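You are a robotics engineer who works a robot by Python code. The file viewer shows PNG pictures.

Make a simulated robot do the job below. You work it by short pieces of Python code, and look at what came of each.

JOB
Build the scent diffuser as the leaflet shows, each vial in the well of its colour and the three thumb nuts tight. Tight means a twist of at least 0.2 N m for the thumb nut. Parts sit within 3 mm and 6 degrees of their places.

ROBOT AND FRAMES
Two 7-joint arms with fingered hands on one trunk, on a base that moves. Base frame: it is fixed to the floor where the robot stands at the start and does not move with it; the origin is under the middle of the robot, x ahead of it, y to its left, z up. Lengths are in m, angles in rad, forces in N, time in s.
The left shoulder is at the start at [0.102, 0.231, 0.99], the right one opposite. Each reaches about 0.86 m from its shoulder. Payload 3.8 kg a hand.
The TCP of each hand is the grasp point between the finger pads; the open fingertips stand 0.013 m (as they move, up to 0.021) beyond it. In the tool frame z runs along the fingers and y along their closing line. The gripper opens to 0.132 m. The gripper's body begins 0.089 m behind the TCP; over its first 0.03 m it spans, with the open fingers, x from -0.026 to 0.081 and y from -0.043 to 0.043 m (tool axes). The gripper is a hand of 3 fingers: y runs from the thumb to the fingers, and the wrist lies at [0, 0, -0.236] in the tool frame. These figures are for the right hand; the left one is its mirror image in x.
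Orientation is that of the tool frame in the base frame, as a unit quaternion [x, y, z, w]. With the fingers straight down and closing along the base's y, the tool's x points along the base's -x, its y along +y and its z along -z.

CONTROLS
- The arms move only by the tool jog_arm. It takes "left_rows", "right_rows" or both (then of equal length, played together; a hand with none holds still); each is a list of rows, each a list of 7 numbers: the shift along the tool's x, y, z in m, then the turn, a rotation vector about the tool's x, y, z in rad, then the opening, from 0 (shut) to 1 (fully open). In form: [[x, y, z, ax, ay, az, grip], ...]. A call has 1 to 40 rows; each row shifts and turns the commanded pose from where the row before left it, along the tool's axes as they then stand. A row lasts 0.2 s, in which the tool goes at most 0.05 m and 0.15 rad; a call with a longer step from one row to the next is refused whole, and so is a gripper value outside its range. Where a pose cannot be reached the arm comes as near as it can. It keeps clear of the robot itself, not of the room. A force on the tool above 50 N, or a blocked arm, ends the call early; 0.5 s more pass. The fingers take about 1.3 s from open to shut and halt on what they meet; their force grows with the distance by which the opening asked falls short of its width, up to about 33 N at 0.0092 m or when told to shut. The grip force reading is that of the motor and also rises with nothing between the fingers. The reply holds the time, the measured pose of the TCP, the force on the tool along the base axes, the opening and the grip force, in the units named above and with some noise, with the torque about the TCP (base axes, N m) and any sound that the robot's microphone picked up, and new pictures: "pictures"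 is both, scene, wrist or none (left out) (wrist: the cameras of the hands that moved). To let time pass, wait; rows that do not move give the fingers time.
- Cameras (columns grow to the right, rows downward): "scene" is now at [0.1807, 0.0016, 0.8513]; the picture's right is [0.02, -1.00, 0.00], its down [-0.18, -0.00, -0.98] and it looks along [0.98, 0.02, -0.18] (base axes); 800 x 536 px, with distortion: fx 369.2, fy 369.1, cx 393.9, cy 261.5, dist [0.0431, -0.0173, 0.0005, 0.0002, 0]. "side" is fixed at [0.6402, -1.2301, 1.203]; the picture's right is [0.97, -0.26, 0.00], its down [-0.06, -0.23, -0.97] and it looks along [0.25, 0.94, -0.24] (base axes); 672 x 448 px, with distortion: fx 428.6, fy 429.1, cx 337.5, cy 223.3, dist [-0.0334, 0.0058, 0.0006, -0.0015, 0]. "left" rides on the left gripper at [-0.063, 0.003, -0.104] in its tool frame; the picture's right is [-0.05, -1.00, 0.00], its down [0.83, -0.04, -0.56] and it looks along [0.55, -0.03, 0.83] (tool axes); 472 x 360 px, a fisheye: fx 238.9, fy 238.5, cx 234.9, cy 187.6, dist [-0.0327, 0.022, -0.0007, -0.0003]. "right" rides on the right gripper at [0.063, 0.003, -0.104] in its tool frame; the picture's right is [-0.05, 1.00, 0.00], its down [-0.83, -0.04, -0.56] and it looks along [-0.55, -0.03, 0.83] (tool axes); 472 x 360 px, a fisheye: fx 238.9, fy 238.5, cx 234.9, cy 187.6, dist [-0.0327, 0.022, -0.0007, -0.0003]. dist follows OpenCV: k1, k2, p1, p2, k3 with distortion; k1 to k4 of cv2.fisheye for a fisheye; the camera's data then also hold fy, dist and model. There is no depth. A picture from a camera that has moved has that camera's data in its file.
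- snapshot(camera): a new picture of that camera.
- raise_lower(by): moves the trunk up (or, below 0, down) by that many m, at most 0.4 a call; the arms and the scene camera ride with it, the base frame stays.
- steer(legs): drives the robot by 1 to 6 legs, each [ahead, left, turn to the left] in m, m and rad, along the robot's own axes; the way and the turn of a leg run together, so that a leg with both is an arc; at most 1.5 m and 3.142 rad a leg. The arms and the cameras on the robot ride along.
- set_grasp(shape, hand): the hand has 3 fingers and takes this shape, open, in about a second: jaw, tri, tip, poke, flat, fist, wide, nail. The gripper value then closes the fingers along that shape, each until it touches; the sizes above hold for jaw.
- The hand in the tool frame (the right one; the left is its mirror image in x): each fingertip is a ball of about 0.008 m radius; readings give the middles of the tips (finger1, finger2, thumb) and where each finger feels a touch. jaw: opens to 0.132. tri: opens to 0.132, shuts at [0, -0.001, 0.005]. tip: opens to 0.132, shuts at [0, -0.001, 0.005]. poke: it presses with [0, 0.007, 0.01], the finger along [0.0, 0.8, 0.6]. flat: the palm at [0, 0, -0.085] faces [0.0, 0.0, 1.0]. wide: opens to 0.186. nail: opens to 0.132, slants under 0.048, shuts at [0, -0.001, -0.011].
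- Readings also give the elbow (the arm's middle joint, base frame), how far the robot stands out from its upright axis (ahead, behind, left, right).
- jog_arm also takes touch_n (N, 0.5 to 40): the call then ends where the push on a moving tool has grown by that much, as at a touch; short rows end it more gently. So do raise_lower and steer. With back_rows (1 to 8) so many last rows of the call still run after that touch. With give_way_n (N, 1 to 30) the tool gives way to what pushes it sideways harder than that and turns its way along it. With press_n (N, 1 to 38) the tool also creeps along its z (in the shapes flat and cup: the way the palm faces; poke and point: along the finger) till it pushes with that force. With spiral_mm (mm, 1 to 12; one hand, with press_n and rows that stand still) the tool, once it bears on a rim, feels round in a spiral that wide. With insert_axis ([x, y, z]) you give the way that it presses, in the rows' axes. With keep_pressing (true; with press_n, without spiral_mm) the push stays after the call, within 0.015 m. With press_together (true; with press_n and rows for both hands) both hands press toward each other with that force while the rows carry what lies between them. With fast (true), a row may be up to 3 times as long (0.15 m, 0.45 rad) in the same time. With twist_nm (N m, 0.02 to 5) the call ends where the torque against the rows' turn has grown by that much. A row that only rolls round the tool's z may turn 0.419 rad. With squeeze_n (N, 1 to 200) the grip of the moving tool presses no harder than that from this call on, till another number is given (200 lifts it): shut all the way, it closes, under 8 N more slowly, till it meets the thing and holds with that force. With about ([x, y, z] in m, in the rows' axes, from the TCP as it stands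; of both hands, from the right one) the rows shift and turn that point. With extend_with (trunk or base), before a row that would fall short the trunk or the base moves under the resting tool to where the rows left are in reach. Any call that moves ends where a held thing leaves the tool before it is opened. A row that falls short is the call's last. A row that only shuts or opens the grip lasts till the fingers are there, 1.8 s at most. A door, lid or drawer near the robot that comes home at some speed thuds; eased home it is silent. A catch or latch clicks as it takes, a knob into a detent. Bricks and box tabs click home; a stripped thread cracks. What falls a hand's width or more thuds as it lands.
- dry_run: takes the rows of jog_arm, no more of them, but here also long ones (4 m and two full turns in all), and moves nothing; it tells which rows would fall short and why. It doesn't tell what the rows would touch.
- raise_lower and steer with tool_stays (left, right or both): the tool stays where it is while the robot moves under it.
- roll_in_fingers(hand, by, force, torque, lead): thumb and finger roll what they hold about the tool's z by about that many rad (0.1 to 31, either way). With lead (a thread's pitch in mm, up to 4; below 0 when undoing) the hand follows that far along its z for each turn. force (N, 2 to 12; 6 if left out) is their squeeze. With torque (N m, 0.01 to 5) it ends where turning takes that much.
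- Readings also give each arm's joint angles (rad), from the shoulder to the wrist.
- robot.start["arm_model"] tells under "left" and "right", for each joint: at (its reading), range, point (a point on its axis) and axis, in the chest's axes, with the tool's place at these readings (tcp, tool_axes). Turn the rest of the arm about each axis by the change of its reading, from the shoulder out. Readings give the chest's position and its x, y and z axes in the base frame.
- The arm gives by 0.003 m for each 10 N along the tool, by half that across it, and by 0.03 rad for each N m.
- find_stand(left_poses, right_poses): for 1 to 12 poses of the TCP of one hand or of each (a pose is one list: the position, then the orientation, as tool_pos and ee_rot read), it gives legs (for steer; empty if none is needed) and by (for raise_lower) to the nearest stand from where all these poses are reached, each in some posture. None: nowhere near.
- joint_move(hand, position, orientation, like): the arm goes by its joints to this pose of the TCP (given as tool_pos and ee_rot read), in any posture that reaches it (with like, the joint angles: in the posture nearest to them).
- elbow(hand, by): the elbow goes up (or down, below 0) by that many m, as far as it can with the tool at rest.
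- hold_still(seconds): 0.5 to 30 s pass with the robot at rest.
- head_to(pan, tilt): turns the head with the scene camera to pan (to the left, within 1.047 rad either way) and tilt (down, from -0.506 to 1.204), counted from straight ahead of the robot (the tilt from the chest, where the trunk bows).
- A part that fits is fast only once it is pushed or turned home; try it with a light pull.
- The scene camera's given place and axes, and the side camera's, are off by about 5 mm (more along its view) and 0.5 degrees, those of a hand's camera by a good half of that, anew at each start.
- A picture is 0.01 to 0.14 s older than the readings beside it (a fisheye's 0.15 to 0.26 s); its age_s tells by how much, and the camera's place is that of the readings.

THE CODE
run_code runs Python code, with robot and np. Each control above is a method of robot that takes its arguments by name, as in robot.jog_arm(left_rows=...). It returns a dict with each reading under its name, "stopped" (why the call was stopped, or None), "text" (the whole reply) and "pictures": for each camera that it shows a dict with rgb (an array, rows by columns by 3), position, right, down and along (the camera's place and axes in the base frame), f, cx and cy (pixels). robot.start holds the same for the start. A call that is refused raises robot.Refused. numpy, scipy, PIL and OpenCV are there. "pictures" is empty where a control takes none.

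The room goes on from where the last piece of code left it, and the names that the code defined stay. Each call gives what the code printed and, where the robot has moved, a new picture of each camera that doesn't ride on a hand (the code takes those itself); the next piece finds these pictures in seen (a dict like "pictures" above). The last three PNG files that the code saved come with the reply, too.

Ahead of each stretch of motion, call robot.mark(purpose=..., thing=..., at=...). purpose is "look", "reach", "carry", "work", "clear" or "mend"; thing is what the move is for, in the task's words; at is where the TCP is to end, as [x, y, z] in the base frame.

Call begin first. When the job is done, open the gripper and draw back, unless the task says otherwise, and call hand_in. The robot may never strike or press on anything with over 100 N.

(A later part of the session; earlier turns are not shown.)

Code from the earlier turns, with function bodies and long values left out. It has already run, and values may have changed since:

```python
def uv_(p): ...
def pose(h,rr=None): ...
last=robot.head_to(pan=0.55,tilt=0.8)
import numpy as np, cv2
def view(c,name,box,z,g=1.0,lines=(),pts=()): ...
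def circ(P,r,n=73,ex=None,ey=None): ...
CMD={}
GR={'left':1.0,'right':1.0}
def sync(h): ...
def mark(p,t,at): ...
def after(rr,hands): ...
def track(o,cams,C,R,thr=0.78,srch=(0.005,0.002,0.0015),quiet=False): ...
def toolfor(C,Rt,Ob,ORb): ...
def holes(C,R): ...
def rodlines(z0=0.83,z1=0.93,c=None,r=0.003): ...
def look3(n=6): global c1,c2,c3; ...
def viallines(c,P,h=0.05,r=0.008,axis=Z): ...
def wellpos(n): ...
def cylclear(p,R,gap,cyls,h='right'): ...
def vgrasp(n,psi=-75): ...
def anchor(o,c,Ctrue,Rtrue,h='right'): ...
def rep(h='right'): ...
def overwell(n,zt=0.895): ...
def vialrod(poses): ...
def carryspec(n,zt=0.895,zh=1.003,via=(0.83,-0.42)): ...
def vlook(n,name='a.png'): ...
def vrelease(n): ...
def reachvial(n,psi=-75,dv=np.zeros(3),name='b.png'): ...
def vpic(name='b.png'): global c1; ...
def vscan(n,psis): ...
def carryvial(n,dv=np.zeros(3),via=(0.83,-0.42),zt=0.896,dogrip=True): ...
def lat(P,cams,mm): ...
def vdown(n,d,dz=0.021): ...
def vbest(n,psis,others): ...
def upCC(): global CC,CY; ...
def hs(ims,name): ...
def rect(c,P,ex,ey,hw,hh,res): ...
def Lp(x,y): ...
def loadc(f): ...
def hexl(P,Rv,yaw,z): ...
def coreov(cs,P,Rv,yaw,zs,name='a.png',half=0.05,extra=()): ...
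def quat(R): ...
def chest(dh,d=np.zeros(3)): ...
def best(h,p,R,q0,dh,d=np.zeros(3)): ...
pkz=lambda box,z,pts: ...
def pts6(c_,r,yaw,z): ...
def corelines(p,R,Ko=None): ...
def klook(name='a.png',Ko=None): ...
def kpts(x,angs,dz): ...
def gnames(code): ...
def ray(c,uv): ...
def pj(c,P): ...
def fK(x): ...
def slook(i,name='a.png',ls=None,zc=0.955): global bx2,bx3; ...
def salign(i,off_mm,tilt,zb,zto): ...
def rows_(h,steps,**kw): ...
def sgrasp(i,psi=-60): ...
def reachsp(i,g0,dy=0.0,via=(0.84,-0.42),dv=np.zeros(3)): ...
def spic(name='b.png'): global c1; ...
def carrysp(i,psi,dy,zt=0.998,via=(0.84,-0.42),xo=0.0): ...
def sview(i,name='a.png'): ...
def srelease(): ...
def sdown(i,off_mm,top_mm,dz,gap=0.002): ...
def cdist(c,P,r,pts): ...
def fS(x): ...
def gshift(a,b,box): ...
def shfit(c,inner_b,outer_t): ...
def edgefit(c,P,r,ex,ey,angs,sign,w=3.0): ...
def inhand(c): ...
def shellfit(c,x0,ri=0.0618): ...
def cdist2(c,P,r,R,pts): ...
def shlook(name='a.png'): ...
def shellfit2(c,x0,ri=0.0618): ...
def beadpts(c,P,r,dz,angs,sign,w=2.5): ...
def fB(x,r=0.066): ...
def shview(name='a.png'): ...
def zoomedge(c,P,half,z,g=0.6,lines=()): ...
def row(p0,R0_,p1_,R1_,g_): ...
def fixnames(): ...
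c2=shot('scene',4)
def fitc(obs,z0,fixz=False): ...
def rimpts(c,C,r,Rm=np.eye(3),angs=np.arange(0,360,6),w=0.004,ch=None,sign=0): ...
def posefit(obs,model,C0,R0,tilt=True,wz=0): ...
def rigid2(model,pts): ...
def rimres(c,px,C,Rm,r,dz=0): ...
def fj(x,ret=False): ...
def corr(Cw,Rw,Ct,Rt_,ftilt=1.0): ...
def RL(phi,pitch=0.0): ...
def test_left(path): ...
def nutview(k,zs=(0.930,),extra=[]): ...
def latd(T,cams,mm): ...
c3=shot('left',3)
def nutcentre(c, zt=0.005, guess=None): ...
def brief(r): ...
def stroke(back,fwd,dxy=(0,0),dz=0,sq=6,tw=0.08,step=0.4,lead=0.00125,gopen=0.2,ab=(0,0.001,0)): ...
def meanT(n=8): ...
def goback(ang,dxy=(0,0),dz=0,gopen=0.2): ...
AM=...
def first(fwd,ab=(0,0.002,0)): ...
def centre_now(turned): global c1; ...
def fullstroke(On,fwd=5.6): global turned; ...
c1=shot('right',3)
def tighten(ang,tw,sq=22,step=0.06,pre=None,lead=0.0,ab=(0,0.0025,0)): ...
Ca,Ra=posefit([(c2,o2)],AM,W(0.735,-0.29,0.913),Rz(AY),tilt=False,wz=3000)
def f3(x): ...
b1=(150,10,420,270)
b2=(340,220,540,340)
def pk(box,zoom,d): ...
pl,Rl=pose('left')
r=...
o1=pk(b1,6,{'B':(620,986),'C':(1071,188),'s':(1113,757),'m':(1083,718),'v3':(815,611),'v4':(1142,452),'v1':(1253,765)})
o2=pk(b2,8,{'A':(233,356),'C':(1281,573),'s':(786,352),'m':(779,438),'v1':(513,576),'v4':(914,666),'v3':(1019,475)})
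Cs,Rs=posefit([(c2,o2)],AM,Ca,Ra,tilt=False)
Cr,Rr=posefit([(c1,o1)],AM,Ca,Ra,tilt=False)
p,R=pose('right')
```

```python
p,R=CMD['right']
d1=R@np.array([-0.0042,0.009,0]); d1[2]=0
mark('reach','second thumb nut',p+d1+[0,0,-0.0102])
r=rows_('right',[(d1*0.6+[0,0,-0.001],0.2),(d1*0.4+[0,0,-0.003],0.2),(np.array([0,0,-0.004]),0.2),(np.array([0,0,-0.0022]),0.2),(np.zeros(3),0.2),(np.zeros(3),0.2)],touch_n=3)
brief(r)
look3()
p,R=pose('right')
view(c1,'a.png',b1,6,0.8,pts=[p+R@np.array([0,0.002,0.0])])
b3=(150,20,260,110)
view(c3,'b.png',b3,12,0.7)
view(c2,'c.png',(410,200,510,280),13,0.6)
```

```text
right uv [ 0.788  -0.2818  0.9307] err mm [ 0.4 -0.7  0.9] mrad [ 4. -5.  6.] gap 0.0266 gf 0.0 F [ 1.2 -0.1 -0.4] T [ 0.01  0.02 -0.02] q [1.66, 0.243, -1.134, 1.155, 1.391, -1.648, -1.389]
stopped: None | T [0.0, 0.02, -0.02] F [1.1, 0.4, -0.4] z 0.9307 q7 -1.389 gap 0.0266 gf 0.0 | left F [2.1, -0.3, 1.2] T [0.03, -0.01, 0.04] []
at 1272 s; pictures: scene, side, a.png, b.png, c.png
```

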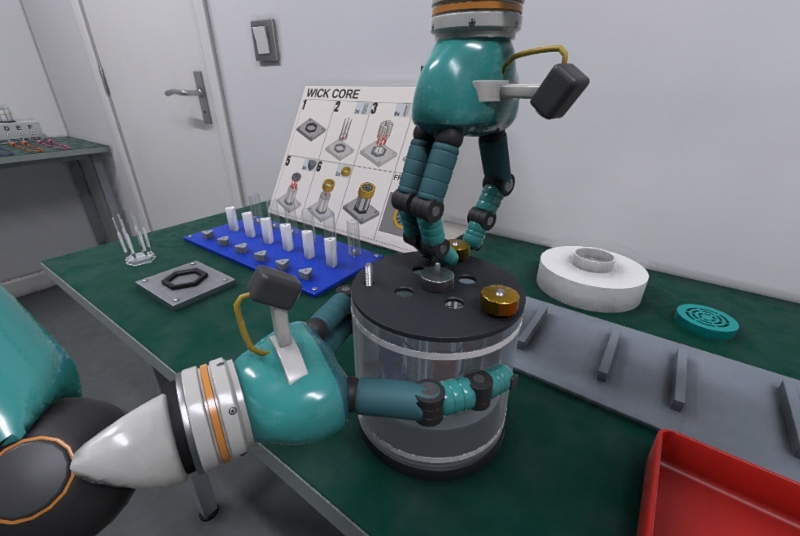

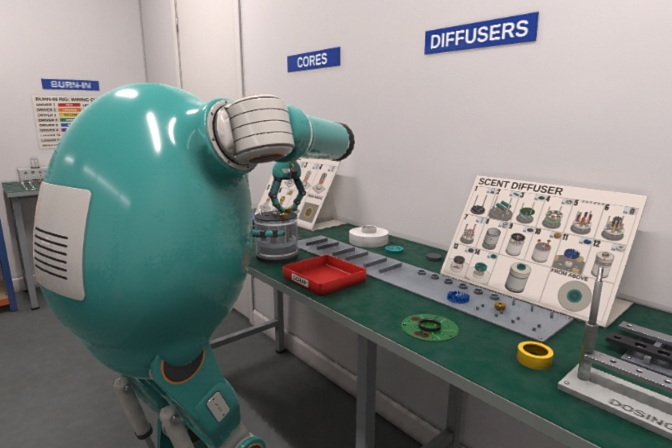

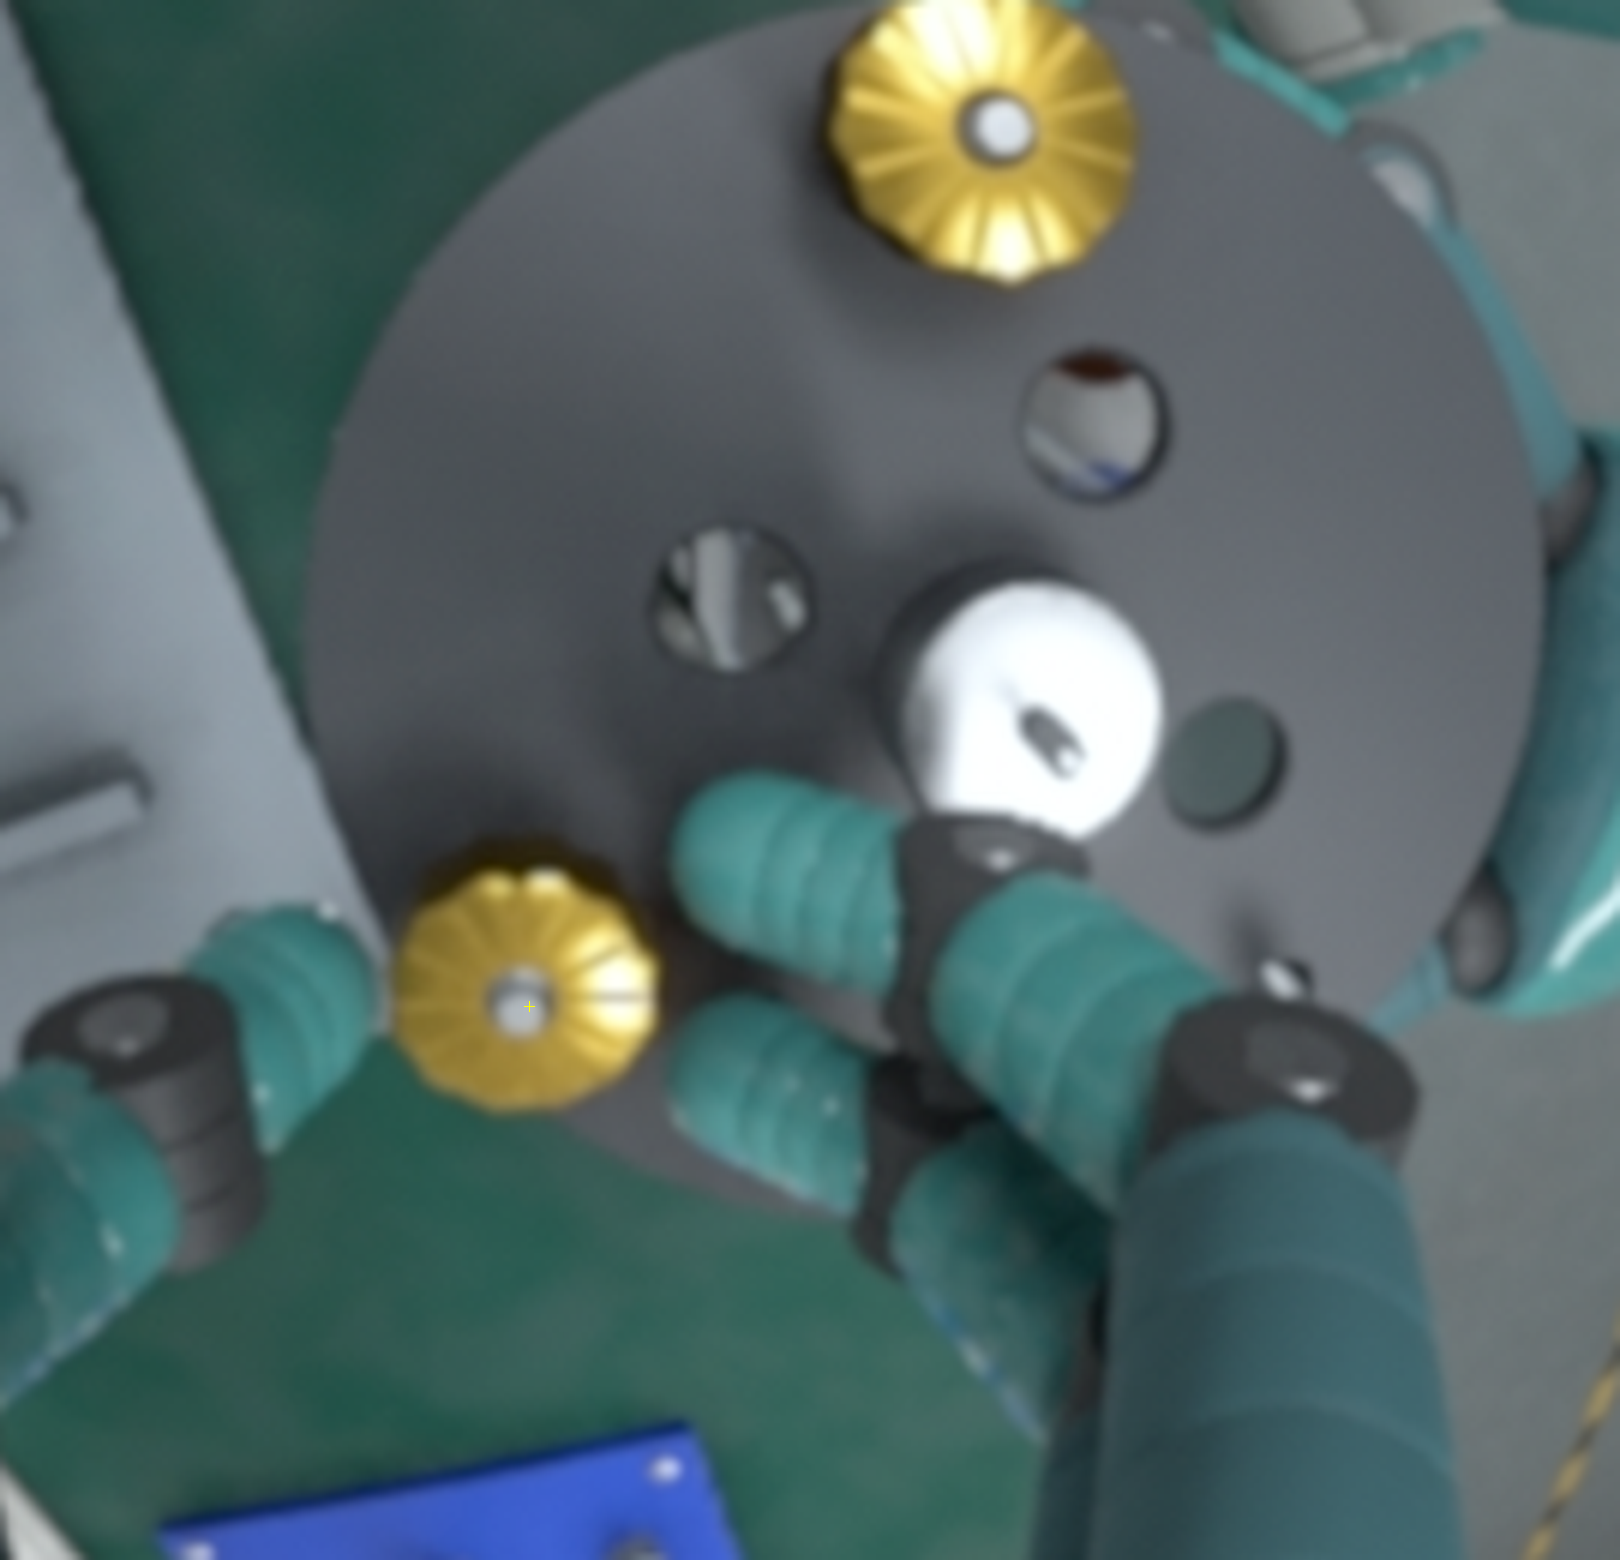

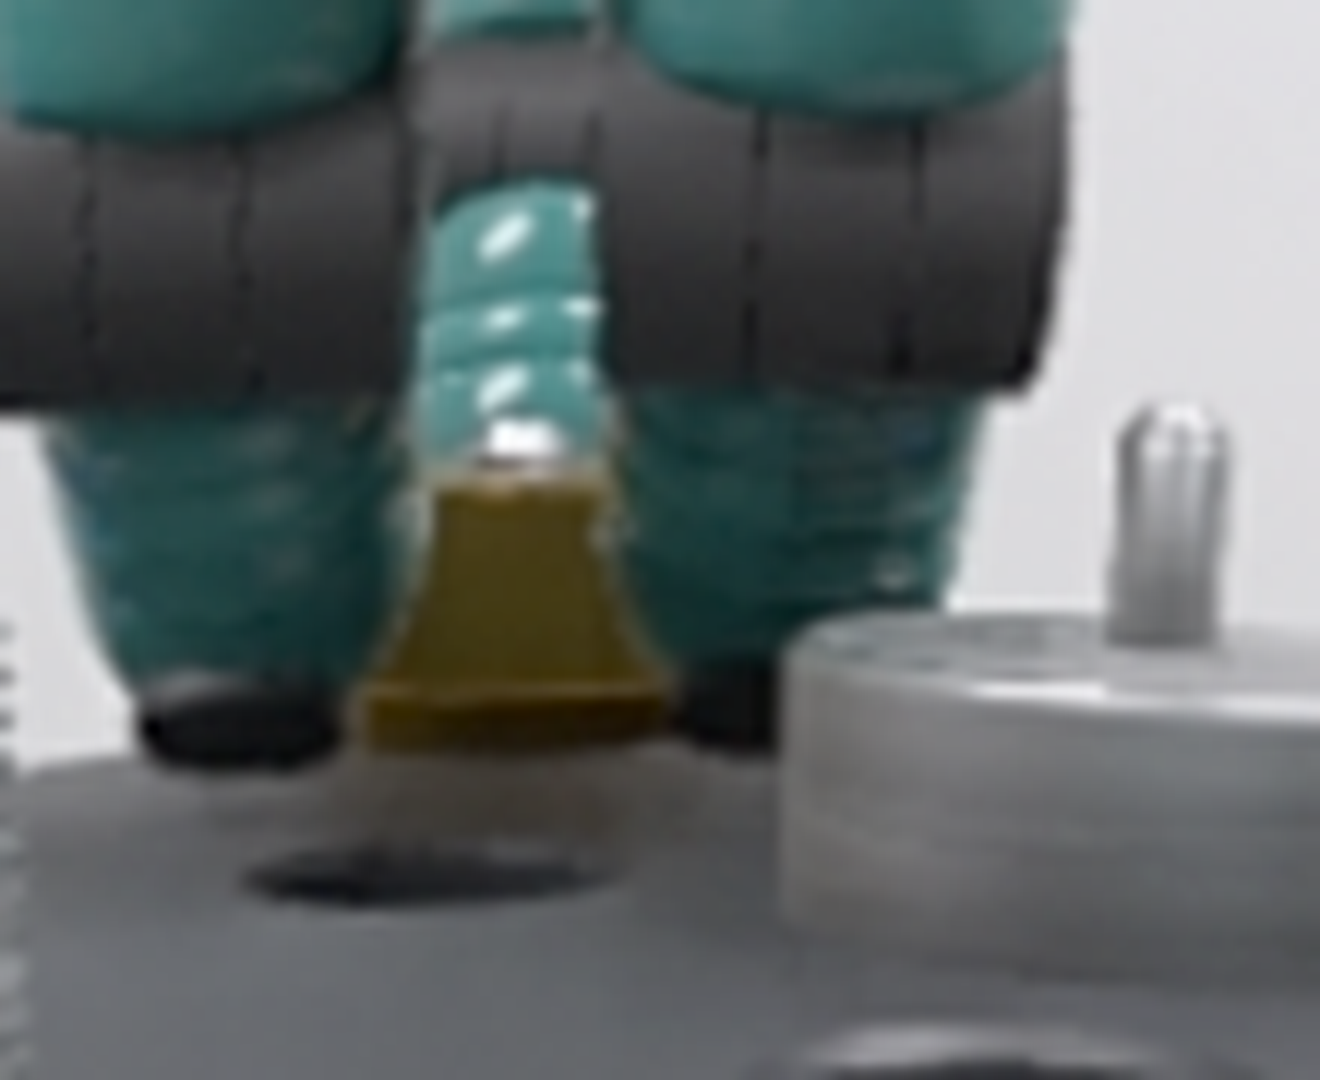

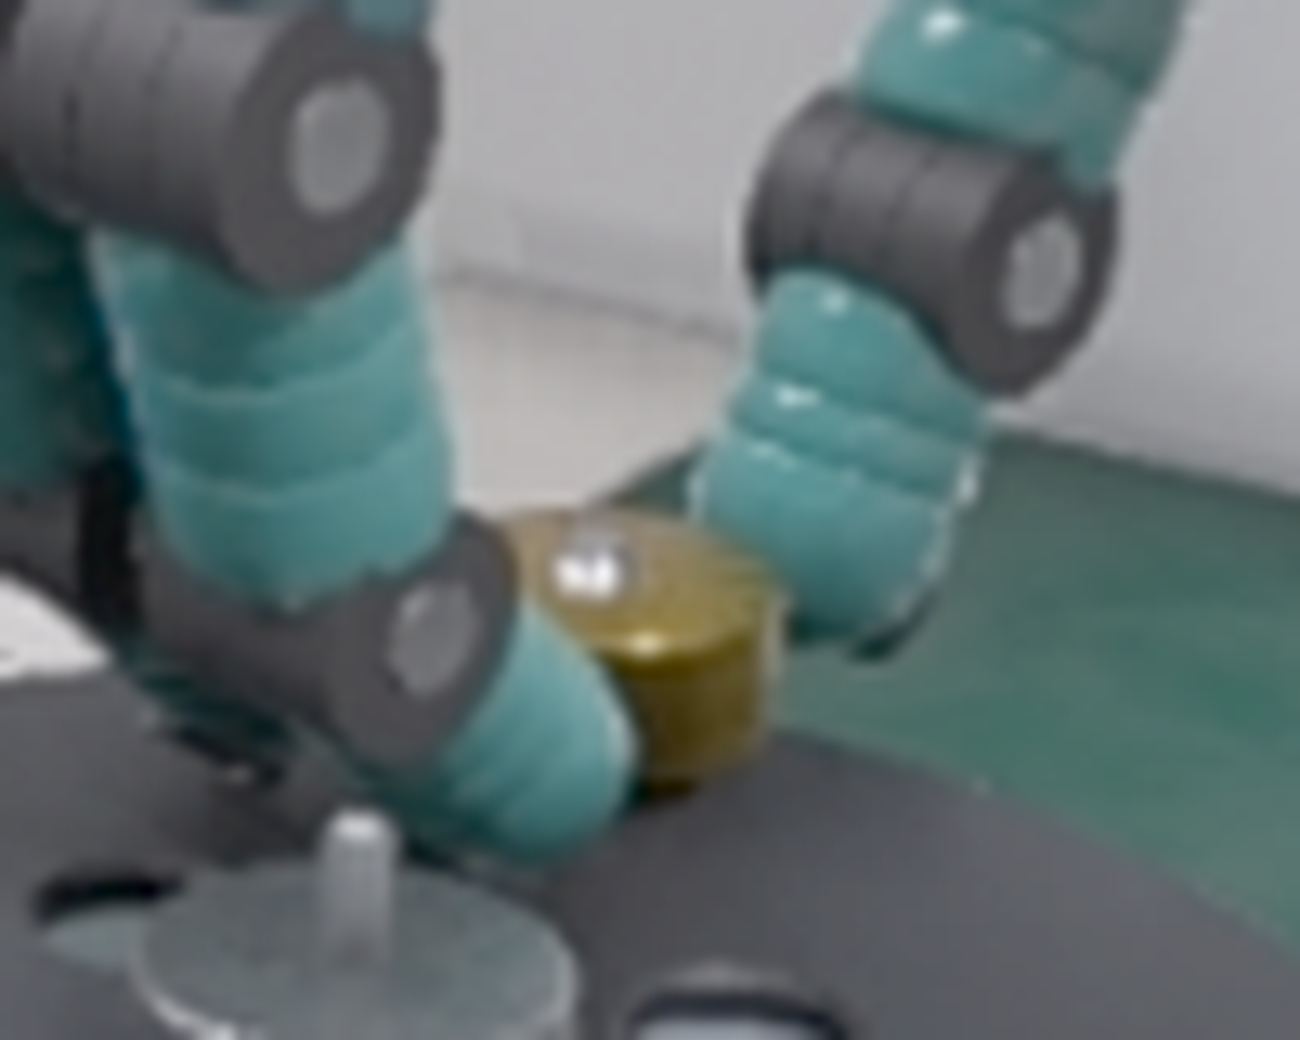

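```python
def turn(ang,tw,sq,g=0.03,step=0.15,pre=None,ab=(0,0.002,0),lead=0.0):
    n=int(np.ceil(abs(ang)/step)) if ang else 0
    rows=([list(map(float,pre))+[0,0,0,GR['right']]] if pre is not None else [])
    if GR['right']!=g or not n: rows+=[[0,0,0,0,0,0,g]]
    rows+=[[0,0,lead*ang/max(n,1)/(2*np.pi),0,0,ang/max(n,1),g]]*n
    q0=last['right_joint angles'][6]
    kw=dict(twist_nm=tw) if n else {}
    r=robot.jog_arm(right_rows=rows,squeeze_n=sq,about=list(ab),**kw)
    GR['right']=g
    brief(r); after(r,[]); sync('right'); print('turned',round(last['right_joint angles'][6]-q0,3),'tips',r['right_fingertips'])
    return r
def nv():
    look3()
    p,R=pose('right')
    a=view(c1,None,(186,125,286,225),7,0.8,pts=[p+R@np.array([0,0.002,0.0])])
    q=pj(c3,p)[0]; bb=(int(q[0])-50,max(0,int(q[1])-40),int(q[0])+50,max(0,int(q[1])-40)+100)
    b=view(c3,None,bb,7,0.7)
    hs([a,b],'a.png')
mark('work','second thumb nut',pose('right')[0]-[0,0,0.001])
r=turn(0.9,0.09,7,pre=(0,-0.0003,0.001),step=0.225)
nv()
```

```text
stopped: stopped in row 6 (right hand): the torque grew by the amount asked; the commanded pose is now the measured one | T [-0.05, 0.02, 0.02] F [0.1, 0.7, 4.9] z 0.9391 q7 -0.681 gap 0.0091 gf 6.9 | left F [-2.5, -1.5, 0.2] T [-0.01, -0.06, -0.08] []
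STOPPED: stopped in row 6 (right hand): the torque grew by the amount asked; the commanded pose is now the measured one
  * left_touch : [[-0.0125, 0.064, 0.0025], [0.0123, 0.0642, 0.0036], [0.0002, -0.0651, -0.0072]]
  * right_touch : [[0.0074, 0.0128, 0.0124], None, [0.005, -0.0107, 0.0133]]
  * stopped in row 6 (right hand) : the torque grew by the amount asked; the commanded pose is now the measured one
turned 0.708 tips [[0.0113, 0.0134, 0.0047], [-0.0118, 0.0076, 0.0034], [-0.0001, -0.0091, 0.0033]]
at 1275 s; pictures: scene, side, a.png
```

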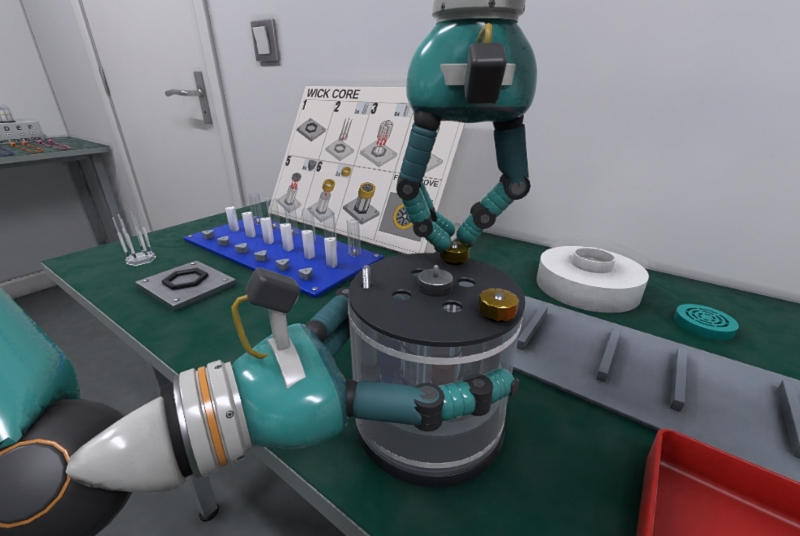

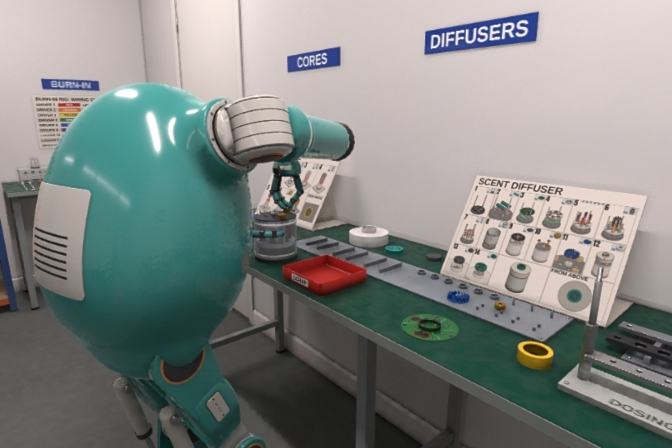

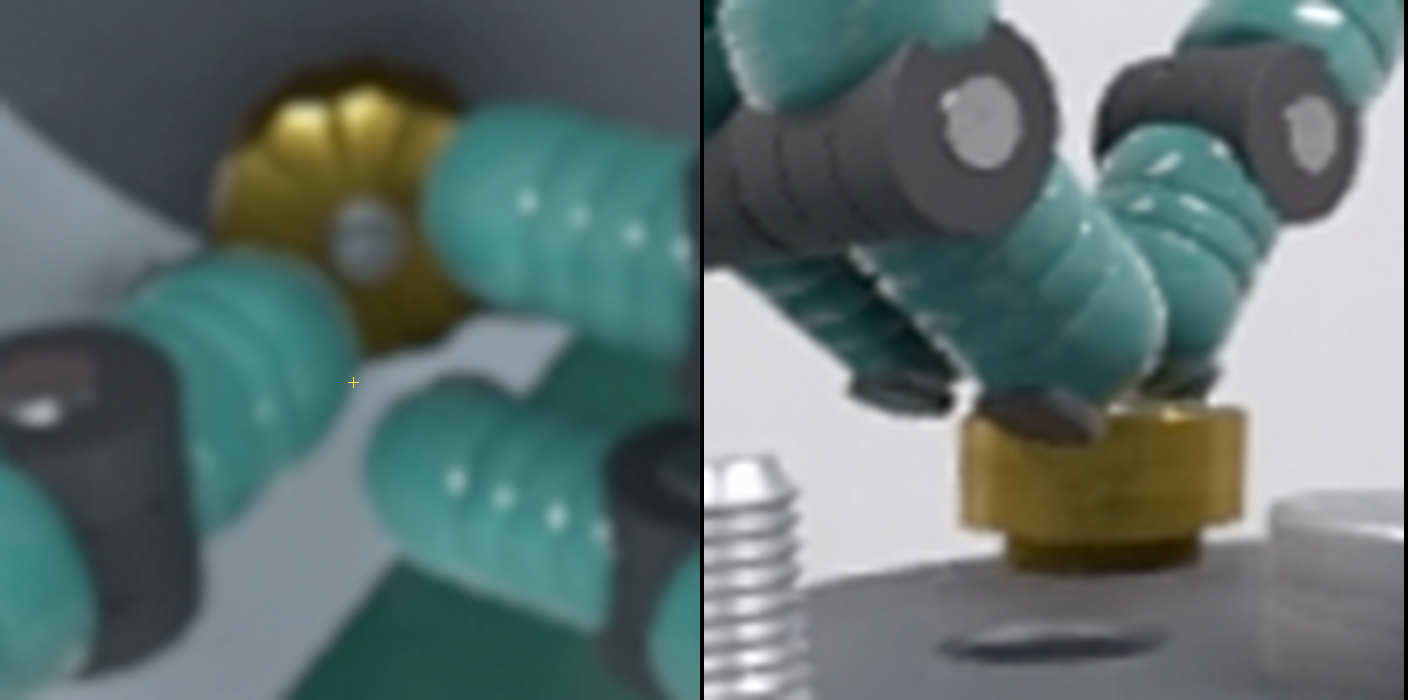

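```python
print(r['text'])
p,R=pose('right'); print(uv_(p),R[:,2], uv_(pose('left')[0]))
view(c1,'a.png',b1,6,0.8)
view(c2,'b.png',(340,200,540,345),8,0.7)
```

```text
clock: 1274.6
left_tool_pos: [0.7906, 0.0476, 0.8741]
left_ee_rot: [-0.018, 0.706, 0.015, 0.708]
left_force: [-2.5, -1.5, 0.2]
left_wrist_torque: [-0.01, -0.06, -0.08]
left_finger_gap: 0.1185
left_finger_force: 14.0
left_shape: wide
left_fingertips: [[-0.0121, 0.067, 0.0056], [0.0121, 0.0668, 0.0047], [0.0005, -0.0691, 0.0042]]
left_touch: [[-0.0125, 0.064, 0.0025], [0.0123, 0.0642, 0.0036], [0.0002, -0.0651, -0.0072]]
left_joint angles: [1.124, 1.033, -1.916, 2.068, 1.888, 1.122, 0.75]
left_elbow: [0.4091, 0.2051, 1.0705]
right_tool_pos: [0.8332, 0.0812, 0.9391]
right_ee_rot: [-0.499, 0.866, 0.004, 0.003]
right_force: [0.1, 0.7, 4.9]
right_wrist_torque: [-0.05, 0.02, 0.02]
right_finger_gap: 0.0091
right_finger_force: 6.9
right_shape: tip
right_fingertips: [[0.0113, 0.0134, 0.0047], [-0.0118, 0.0076, 0.0034], [-0.0001, -0.0091, 0.0033]]
right_touch: [[0.0074, 0.0128, 0.0124], -, [0.005, -0.0107, 0.0133]]
right_joint angles: [1.66, 0.243, -1.1, 1.161, 1.374, -1.676, -0.681]
right_elbow: [0.9095, -0.2091, 1.1459]
right joints allow a turn about the tool's z of: [3.84, -2.269]
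trunk travel left (down, up): [-0.466, 0.015]
robot x, y, heading: [0.5254, -0.3049, 0.717]
stands out: [0.533, 0.28, 0.538, 0.308]
chest position: [0.5208, -0.3098, 1.1713]
chest axes: [[0.7394, 0.6441, -0.1961], [-0.6569, 0.754, 0.0], [0.1478, 0.1288, 0.9806]]
head pan, tilt: [0.368, 0.45]
stopped in row 6 (right hand): the torque grew by the amount asked; the commanded pose is now the measured one
[ 0.7884 -0.2814  0.9391] [ 0.0012  0.0099 -0.9999] [ 0.7356 -0.2937  0.8741]
at 1275 s; pictures: a.png, b.png
```

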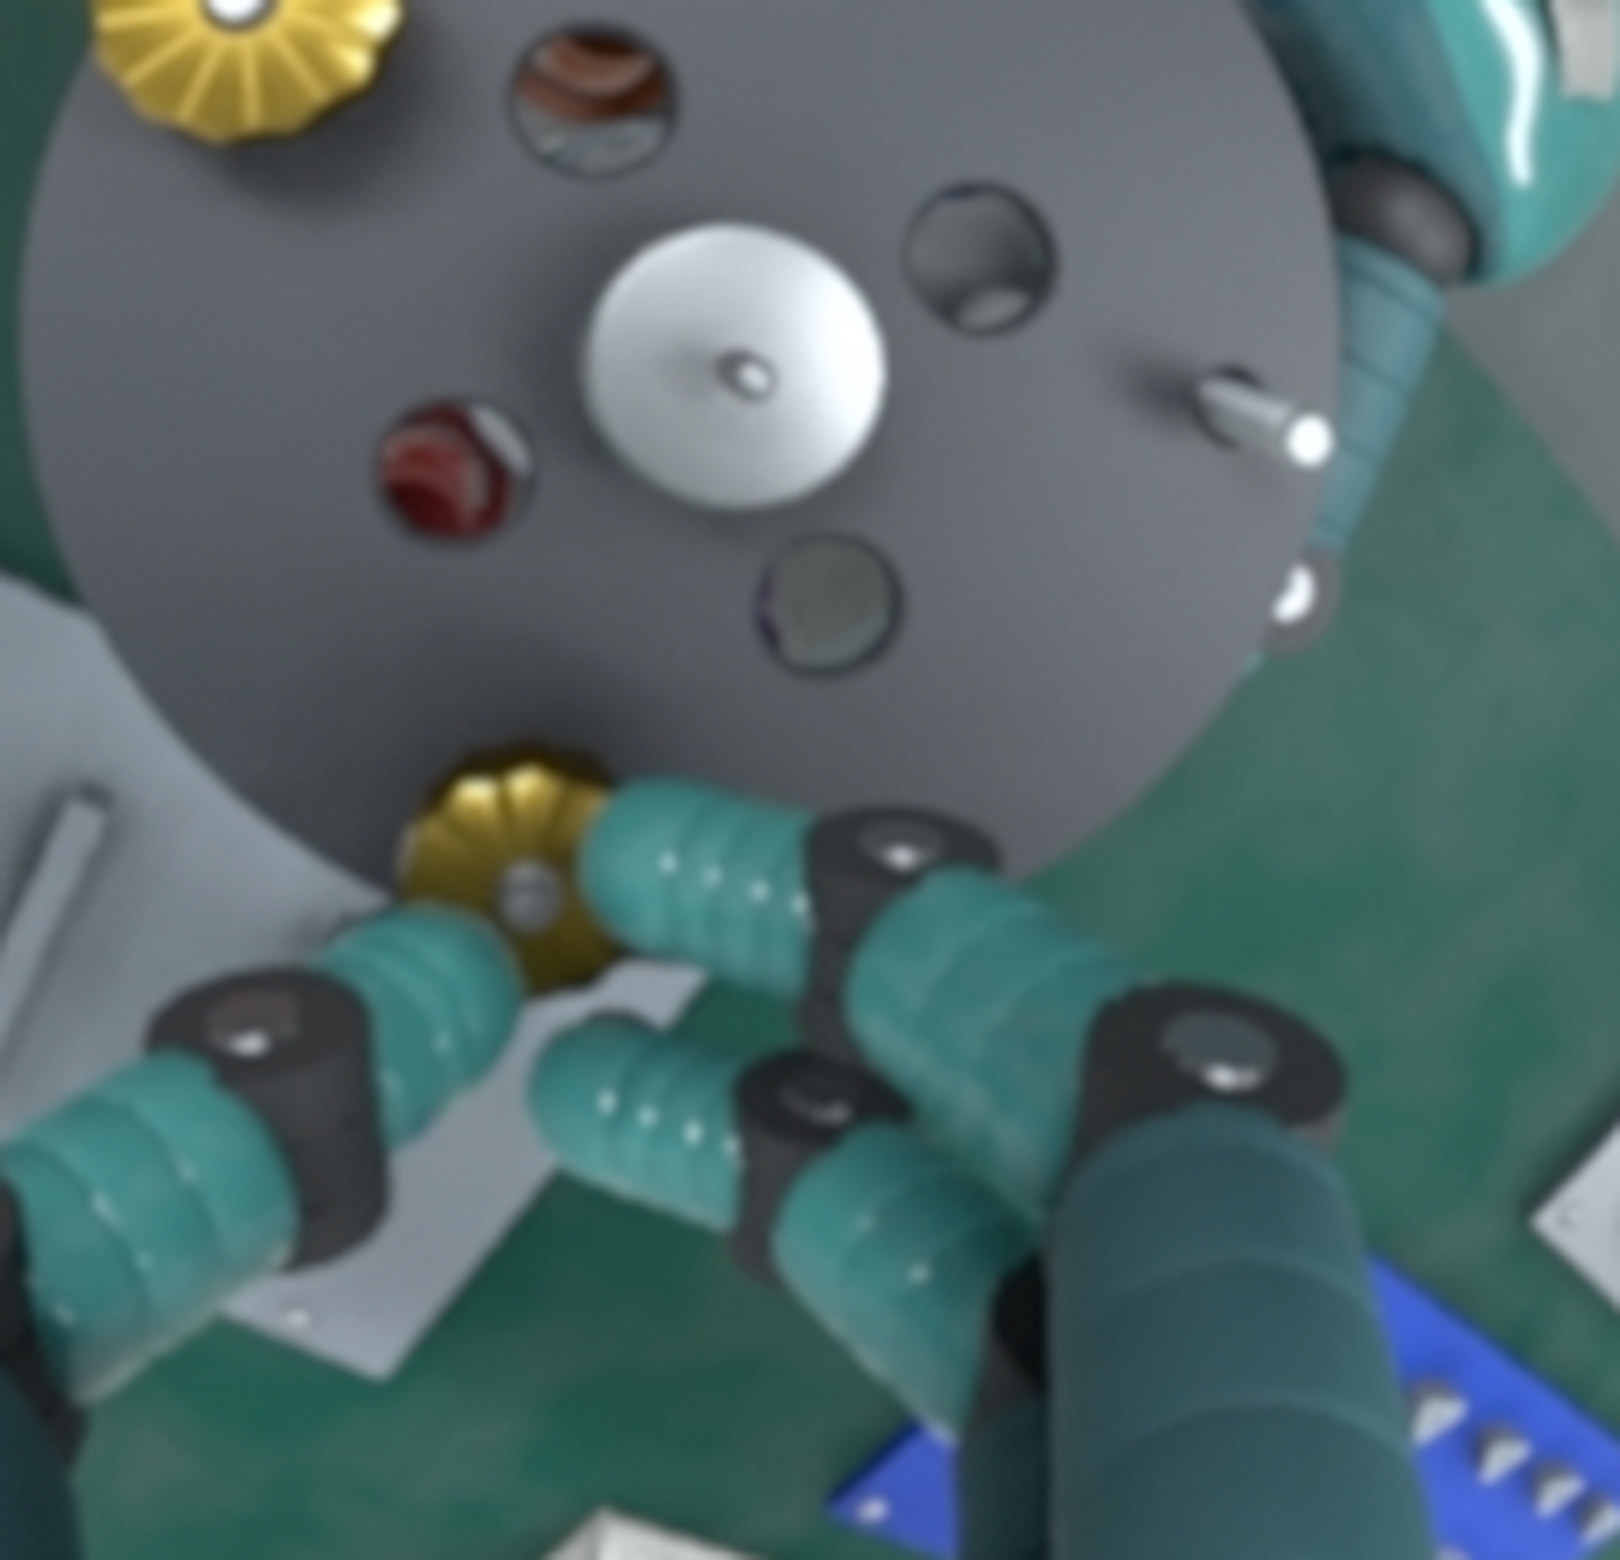

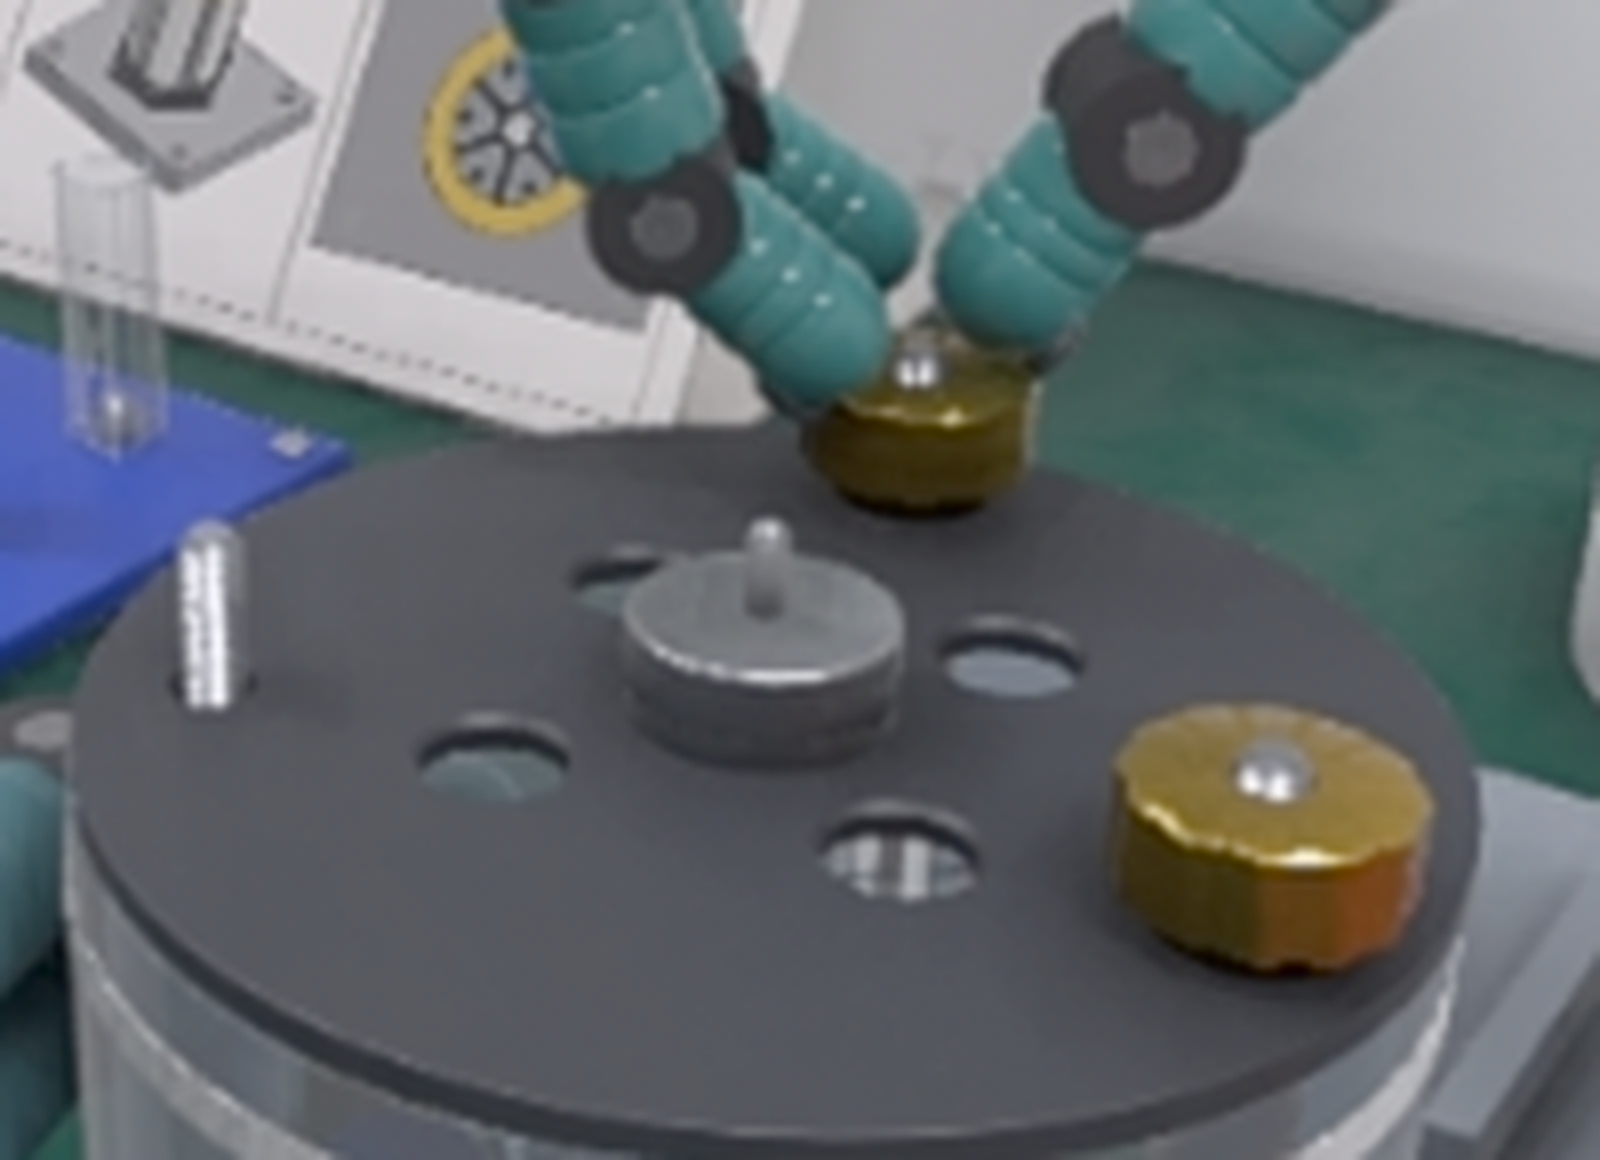

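```python
o1=pk(b1,6,{'B':(530,896),'A':(1309,440),'s':(757,378),'m':(736,366),'v4':(595,100),'v1':(981,257),'v3':(455,470),'v2':(828,604)})
Cr,Rr=posefit([(c1,o1)],AM,Ca,Ra,tilt=True)
Cr,Rr=posefit([(c1,o1)],AM,Ca,Ra,tilt=False)
p,R=pose('right')
nt=Cr+Rr@np.array([0.052,0,0.0135])
print('nut top in tool',(R.T@(nt-p)).round(4),'deck z in tool',(p[2]-Cr[2]).round(4))
b3=(100,30,400,150)
view(c3,'a.png',b3,6,0.7)
```

```text
C [ 0.7313 -0.2923  0.9099] rot deg (u,v,z) [ 0.35  0.53 12.22] res [ 0.2  0.5 -0.2 -0.2 -0.5  0.1  0.1  0.   0.4 -0.3  0.   0.3  0.2 -0.3 -0.2 -0.2]
C [ 0.7313 -0.2923  0.9099] rot deg (u,v,z) [ 0.    0.   12.09] res [ 0.2  0.7 -0.4 -0.3 -0.2 -0.   0.2 -0.   0.4 -0.4 -0.1  0.4  0.1 -0.3 -0.4 -0.1]
nut top in tool [0.0053 0.0035 0.0156] deck z in tool 0.0292
at 1275 s; pictures: a.png
```

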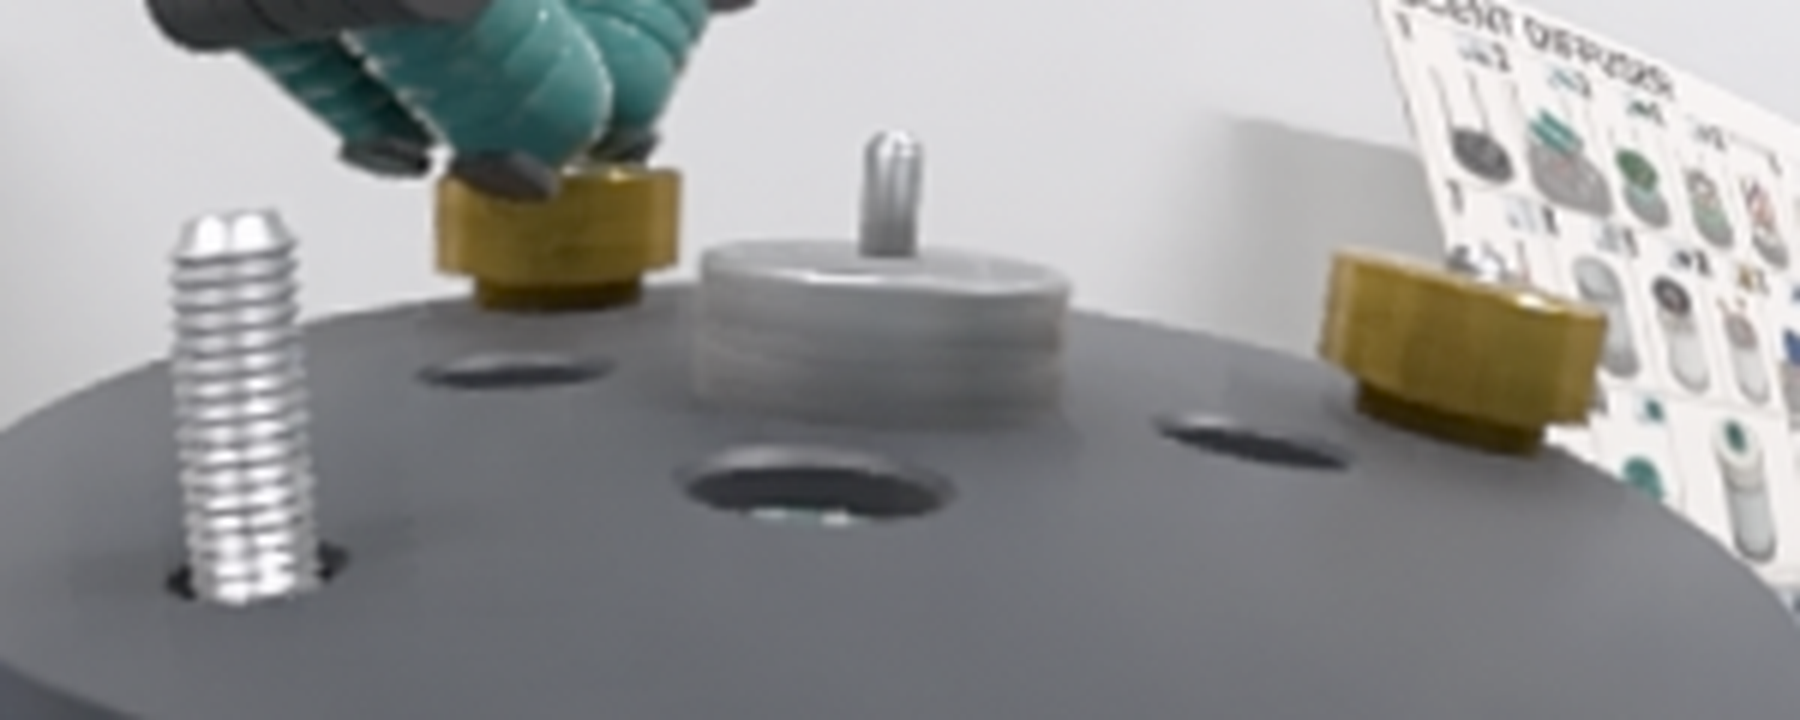

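```python
o3=pk(b3,6,{'A':(232,213),'s':(893,133),'m':(885,264),'v1':(815,481),'v2':(515,368),'v4':(1255,440)})
Cl,Rl_=posefit([(c3,o3)],AM,Ca,Ra,tilt=True)
def nutlines(C_,R_,key,dz=0):
    o=C_+R_@(AM[key]*[1,1,0]); ex,ey=R_[:,0],R_[:,1]; ez=R_[:,2]
    return [circ(o+ez*(z+dz),r_,ex=ex,ey=ey) for z,r_ in [(0,0.0085),(0.0035,0.0125),(0.0135,0.0125)]]
ln=nutlines(Cl,Rl_,'B')+nutlines(Cl,Rl_,'C')
hs([view(c3,None,(160,45,225,95),14,0.7,lines=ln),view(c3,None,(310,60,375,110),14,0.7,lines=ln)],'a.png')
```

```text
C [ 0.7327 -0.2957  0.9141] rot deg (u,v,z) [-0.42 -0.03 12.49] res [ 0.2 -0.3  0.  -0.6  0.  -1.2 -0.4  0.9  0.5  1.  -0.4  0.2]
at 1275 s; pictures: a.png
```

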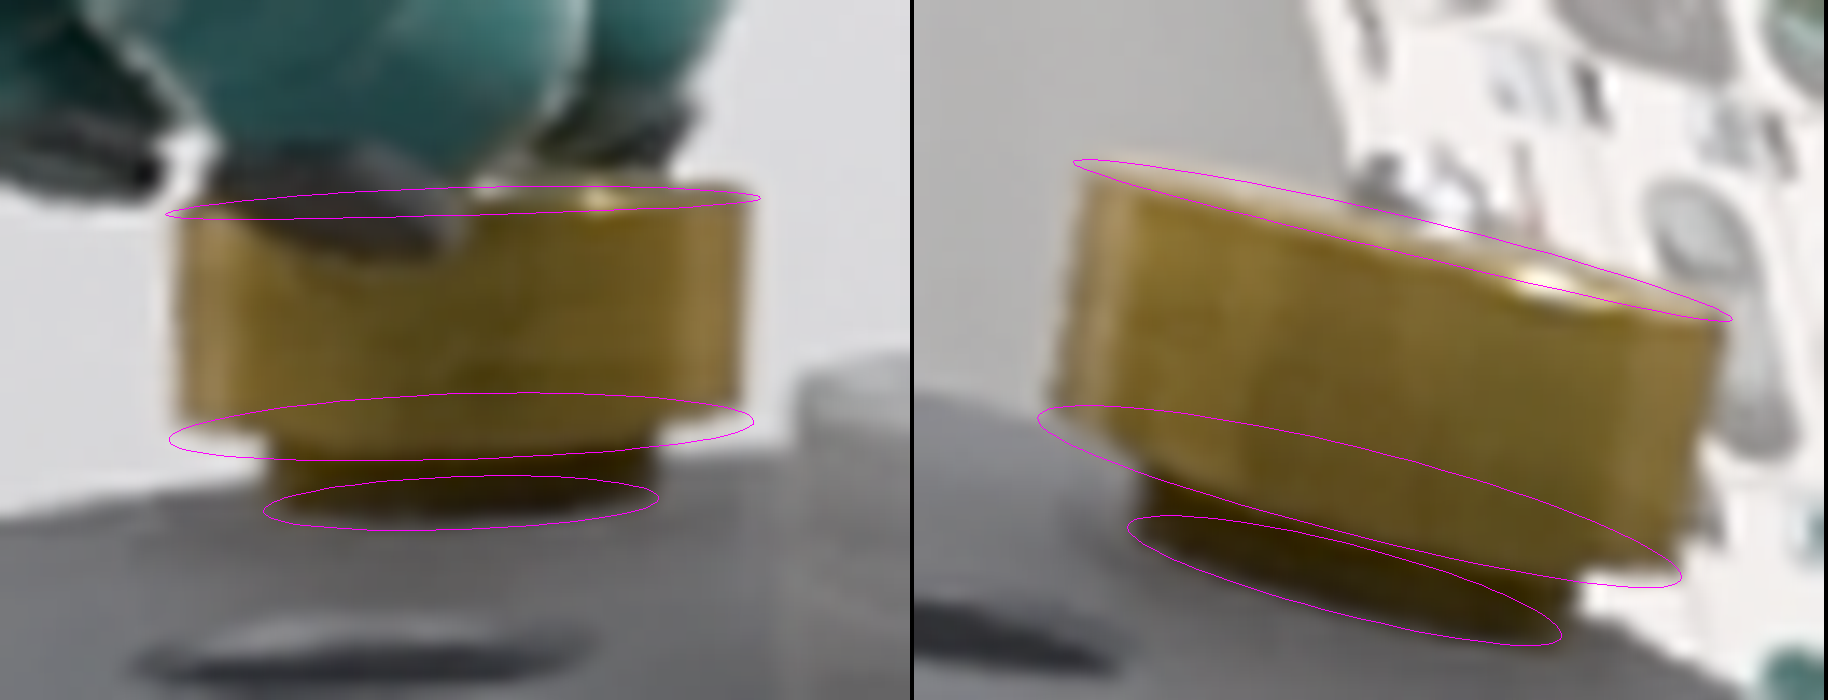

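```python
mark('mend','second thumb nut',pose('right')[0]+pose('right')[1]@np.array([0.0058,0.0015,0.004]))
rows=[[0,0,0,0,0,0,0.2],[0.0058,0.0015,0,0,0,0,0.2]]+[[0,0,0,0,0,-0.4,0.2]]*4+[[0,0,0.004,0,0,0,0.2],[0,0,0,0,0,0,0.2],[0,0,0,0,0,0,0.2]]
r=robot.jog_arm(right_rows=rows,about=[0,0.002,0]); GR['right']=0.2
brief(r); after(r,[]); sync('right')
nv()
view(c1,'b.png',(60,40,330,300),6,0.8)
```

```text
stopped: None | T [-0.02, 0.02, 0.01] F [-0.2, -0.5, 0.2] z 0.9324 q7 -2.251 gap 0.0264 gf 0.1 | left F [1.6, -0.4, 0.1] T [-0.02, -0.03, -0.03] []
at 1279 s; pictures: scene, side, a.png, b.png
```

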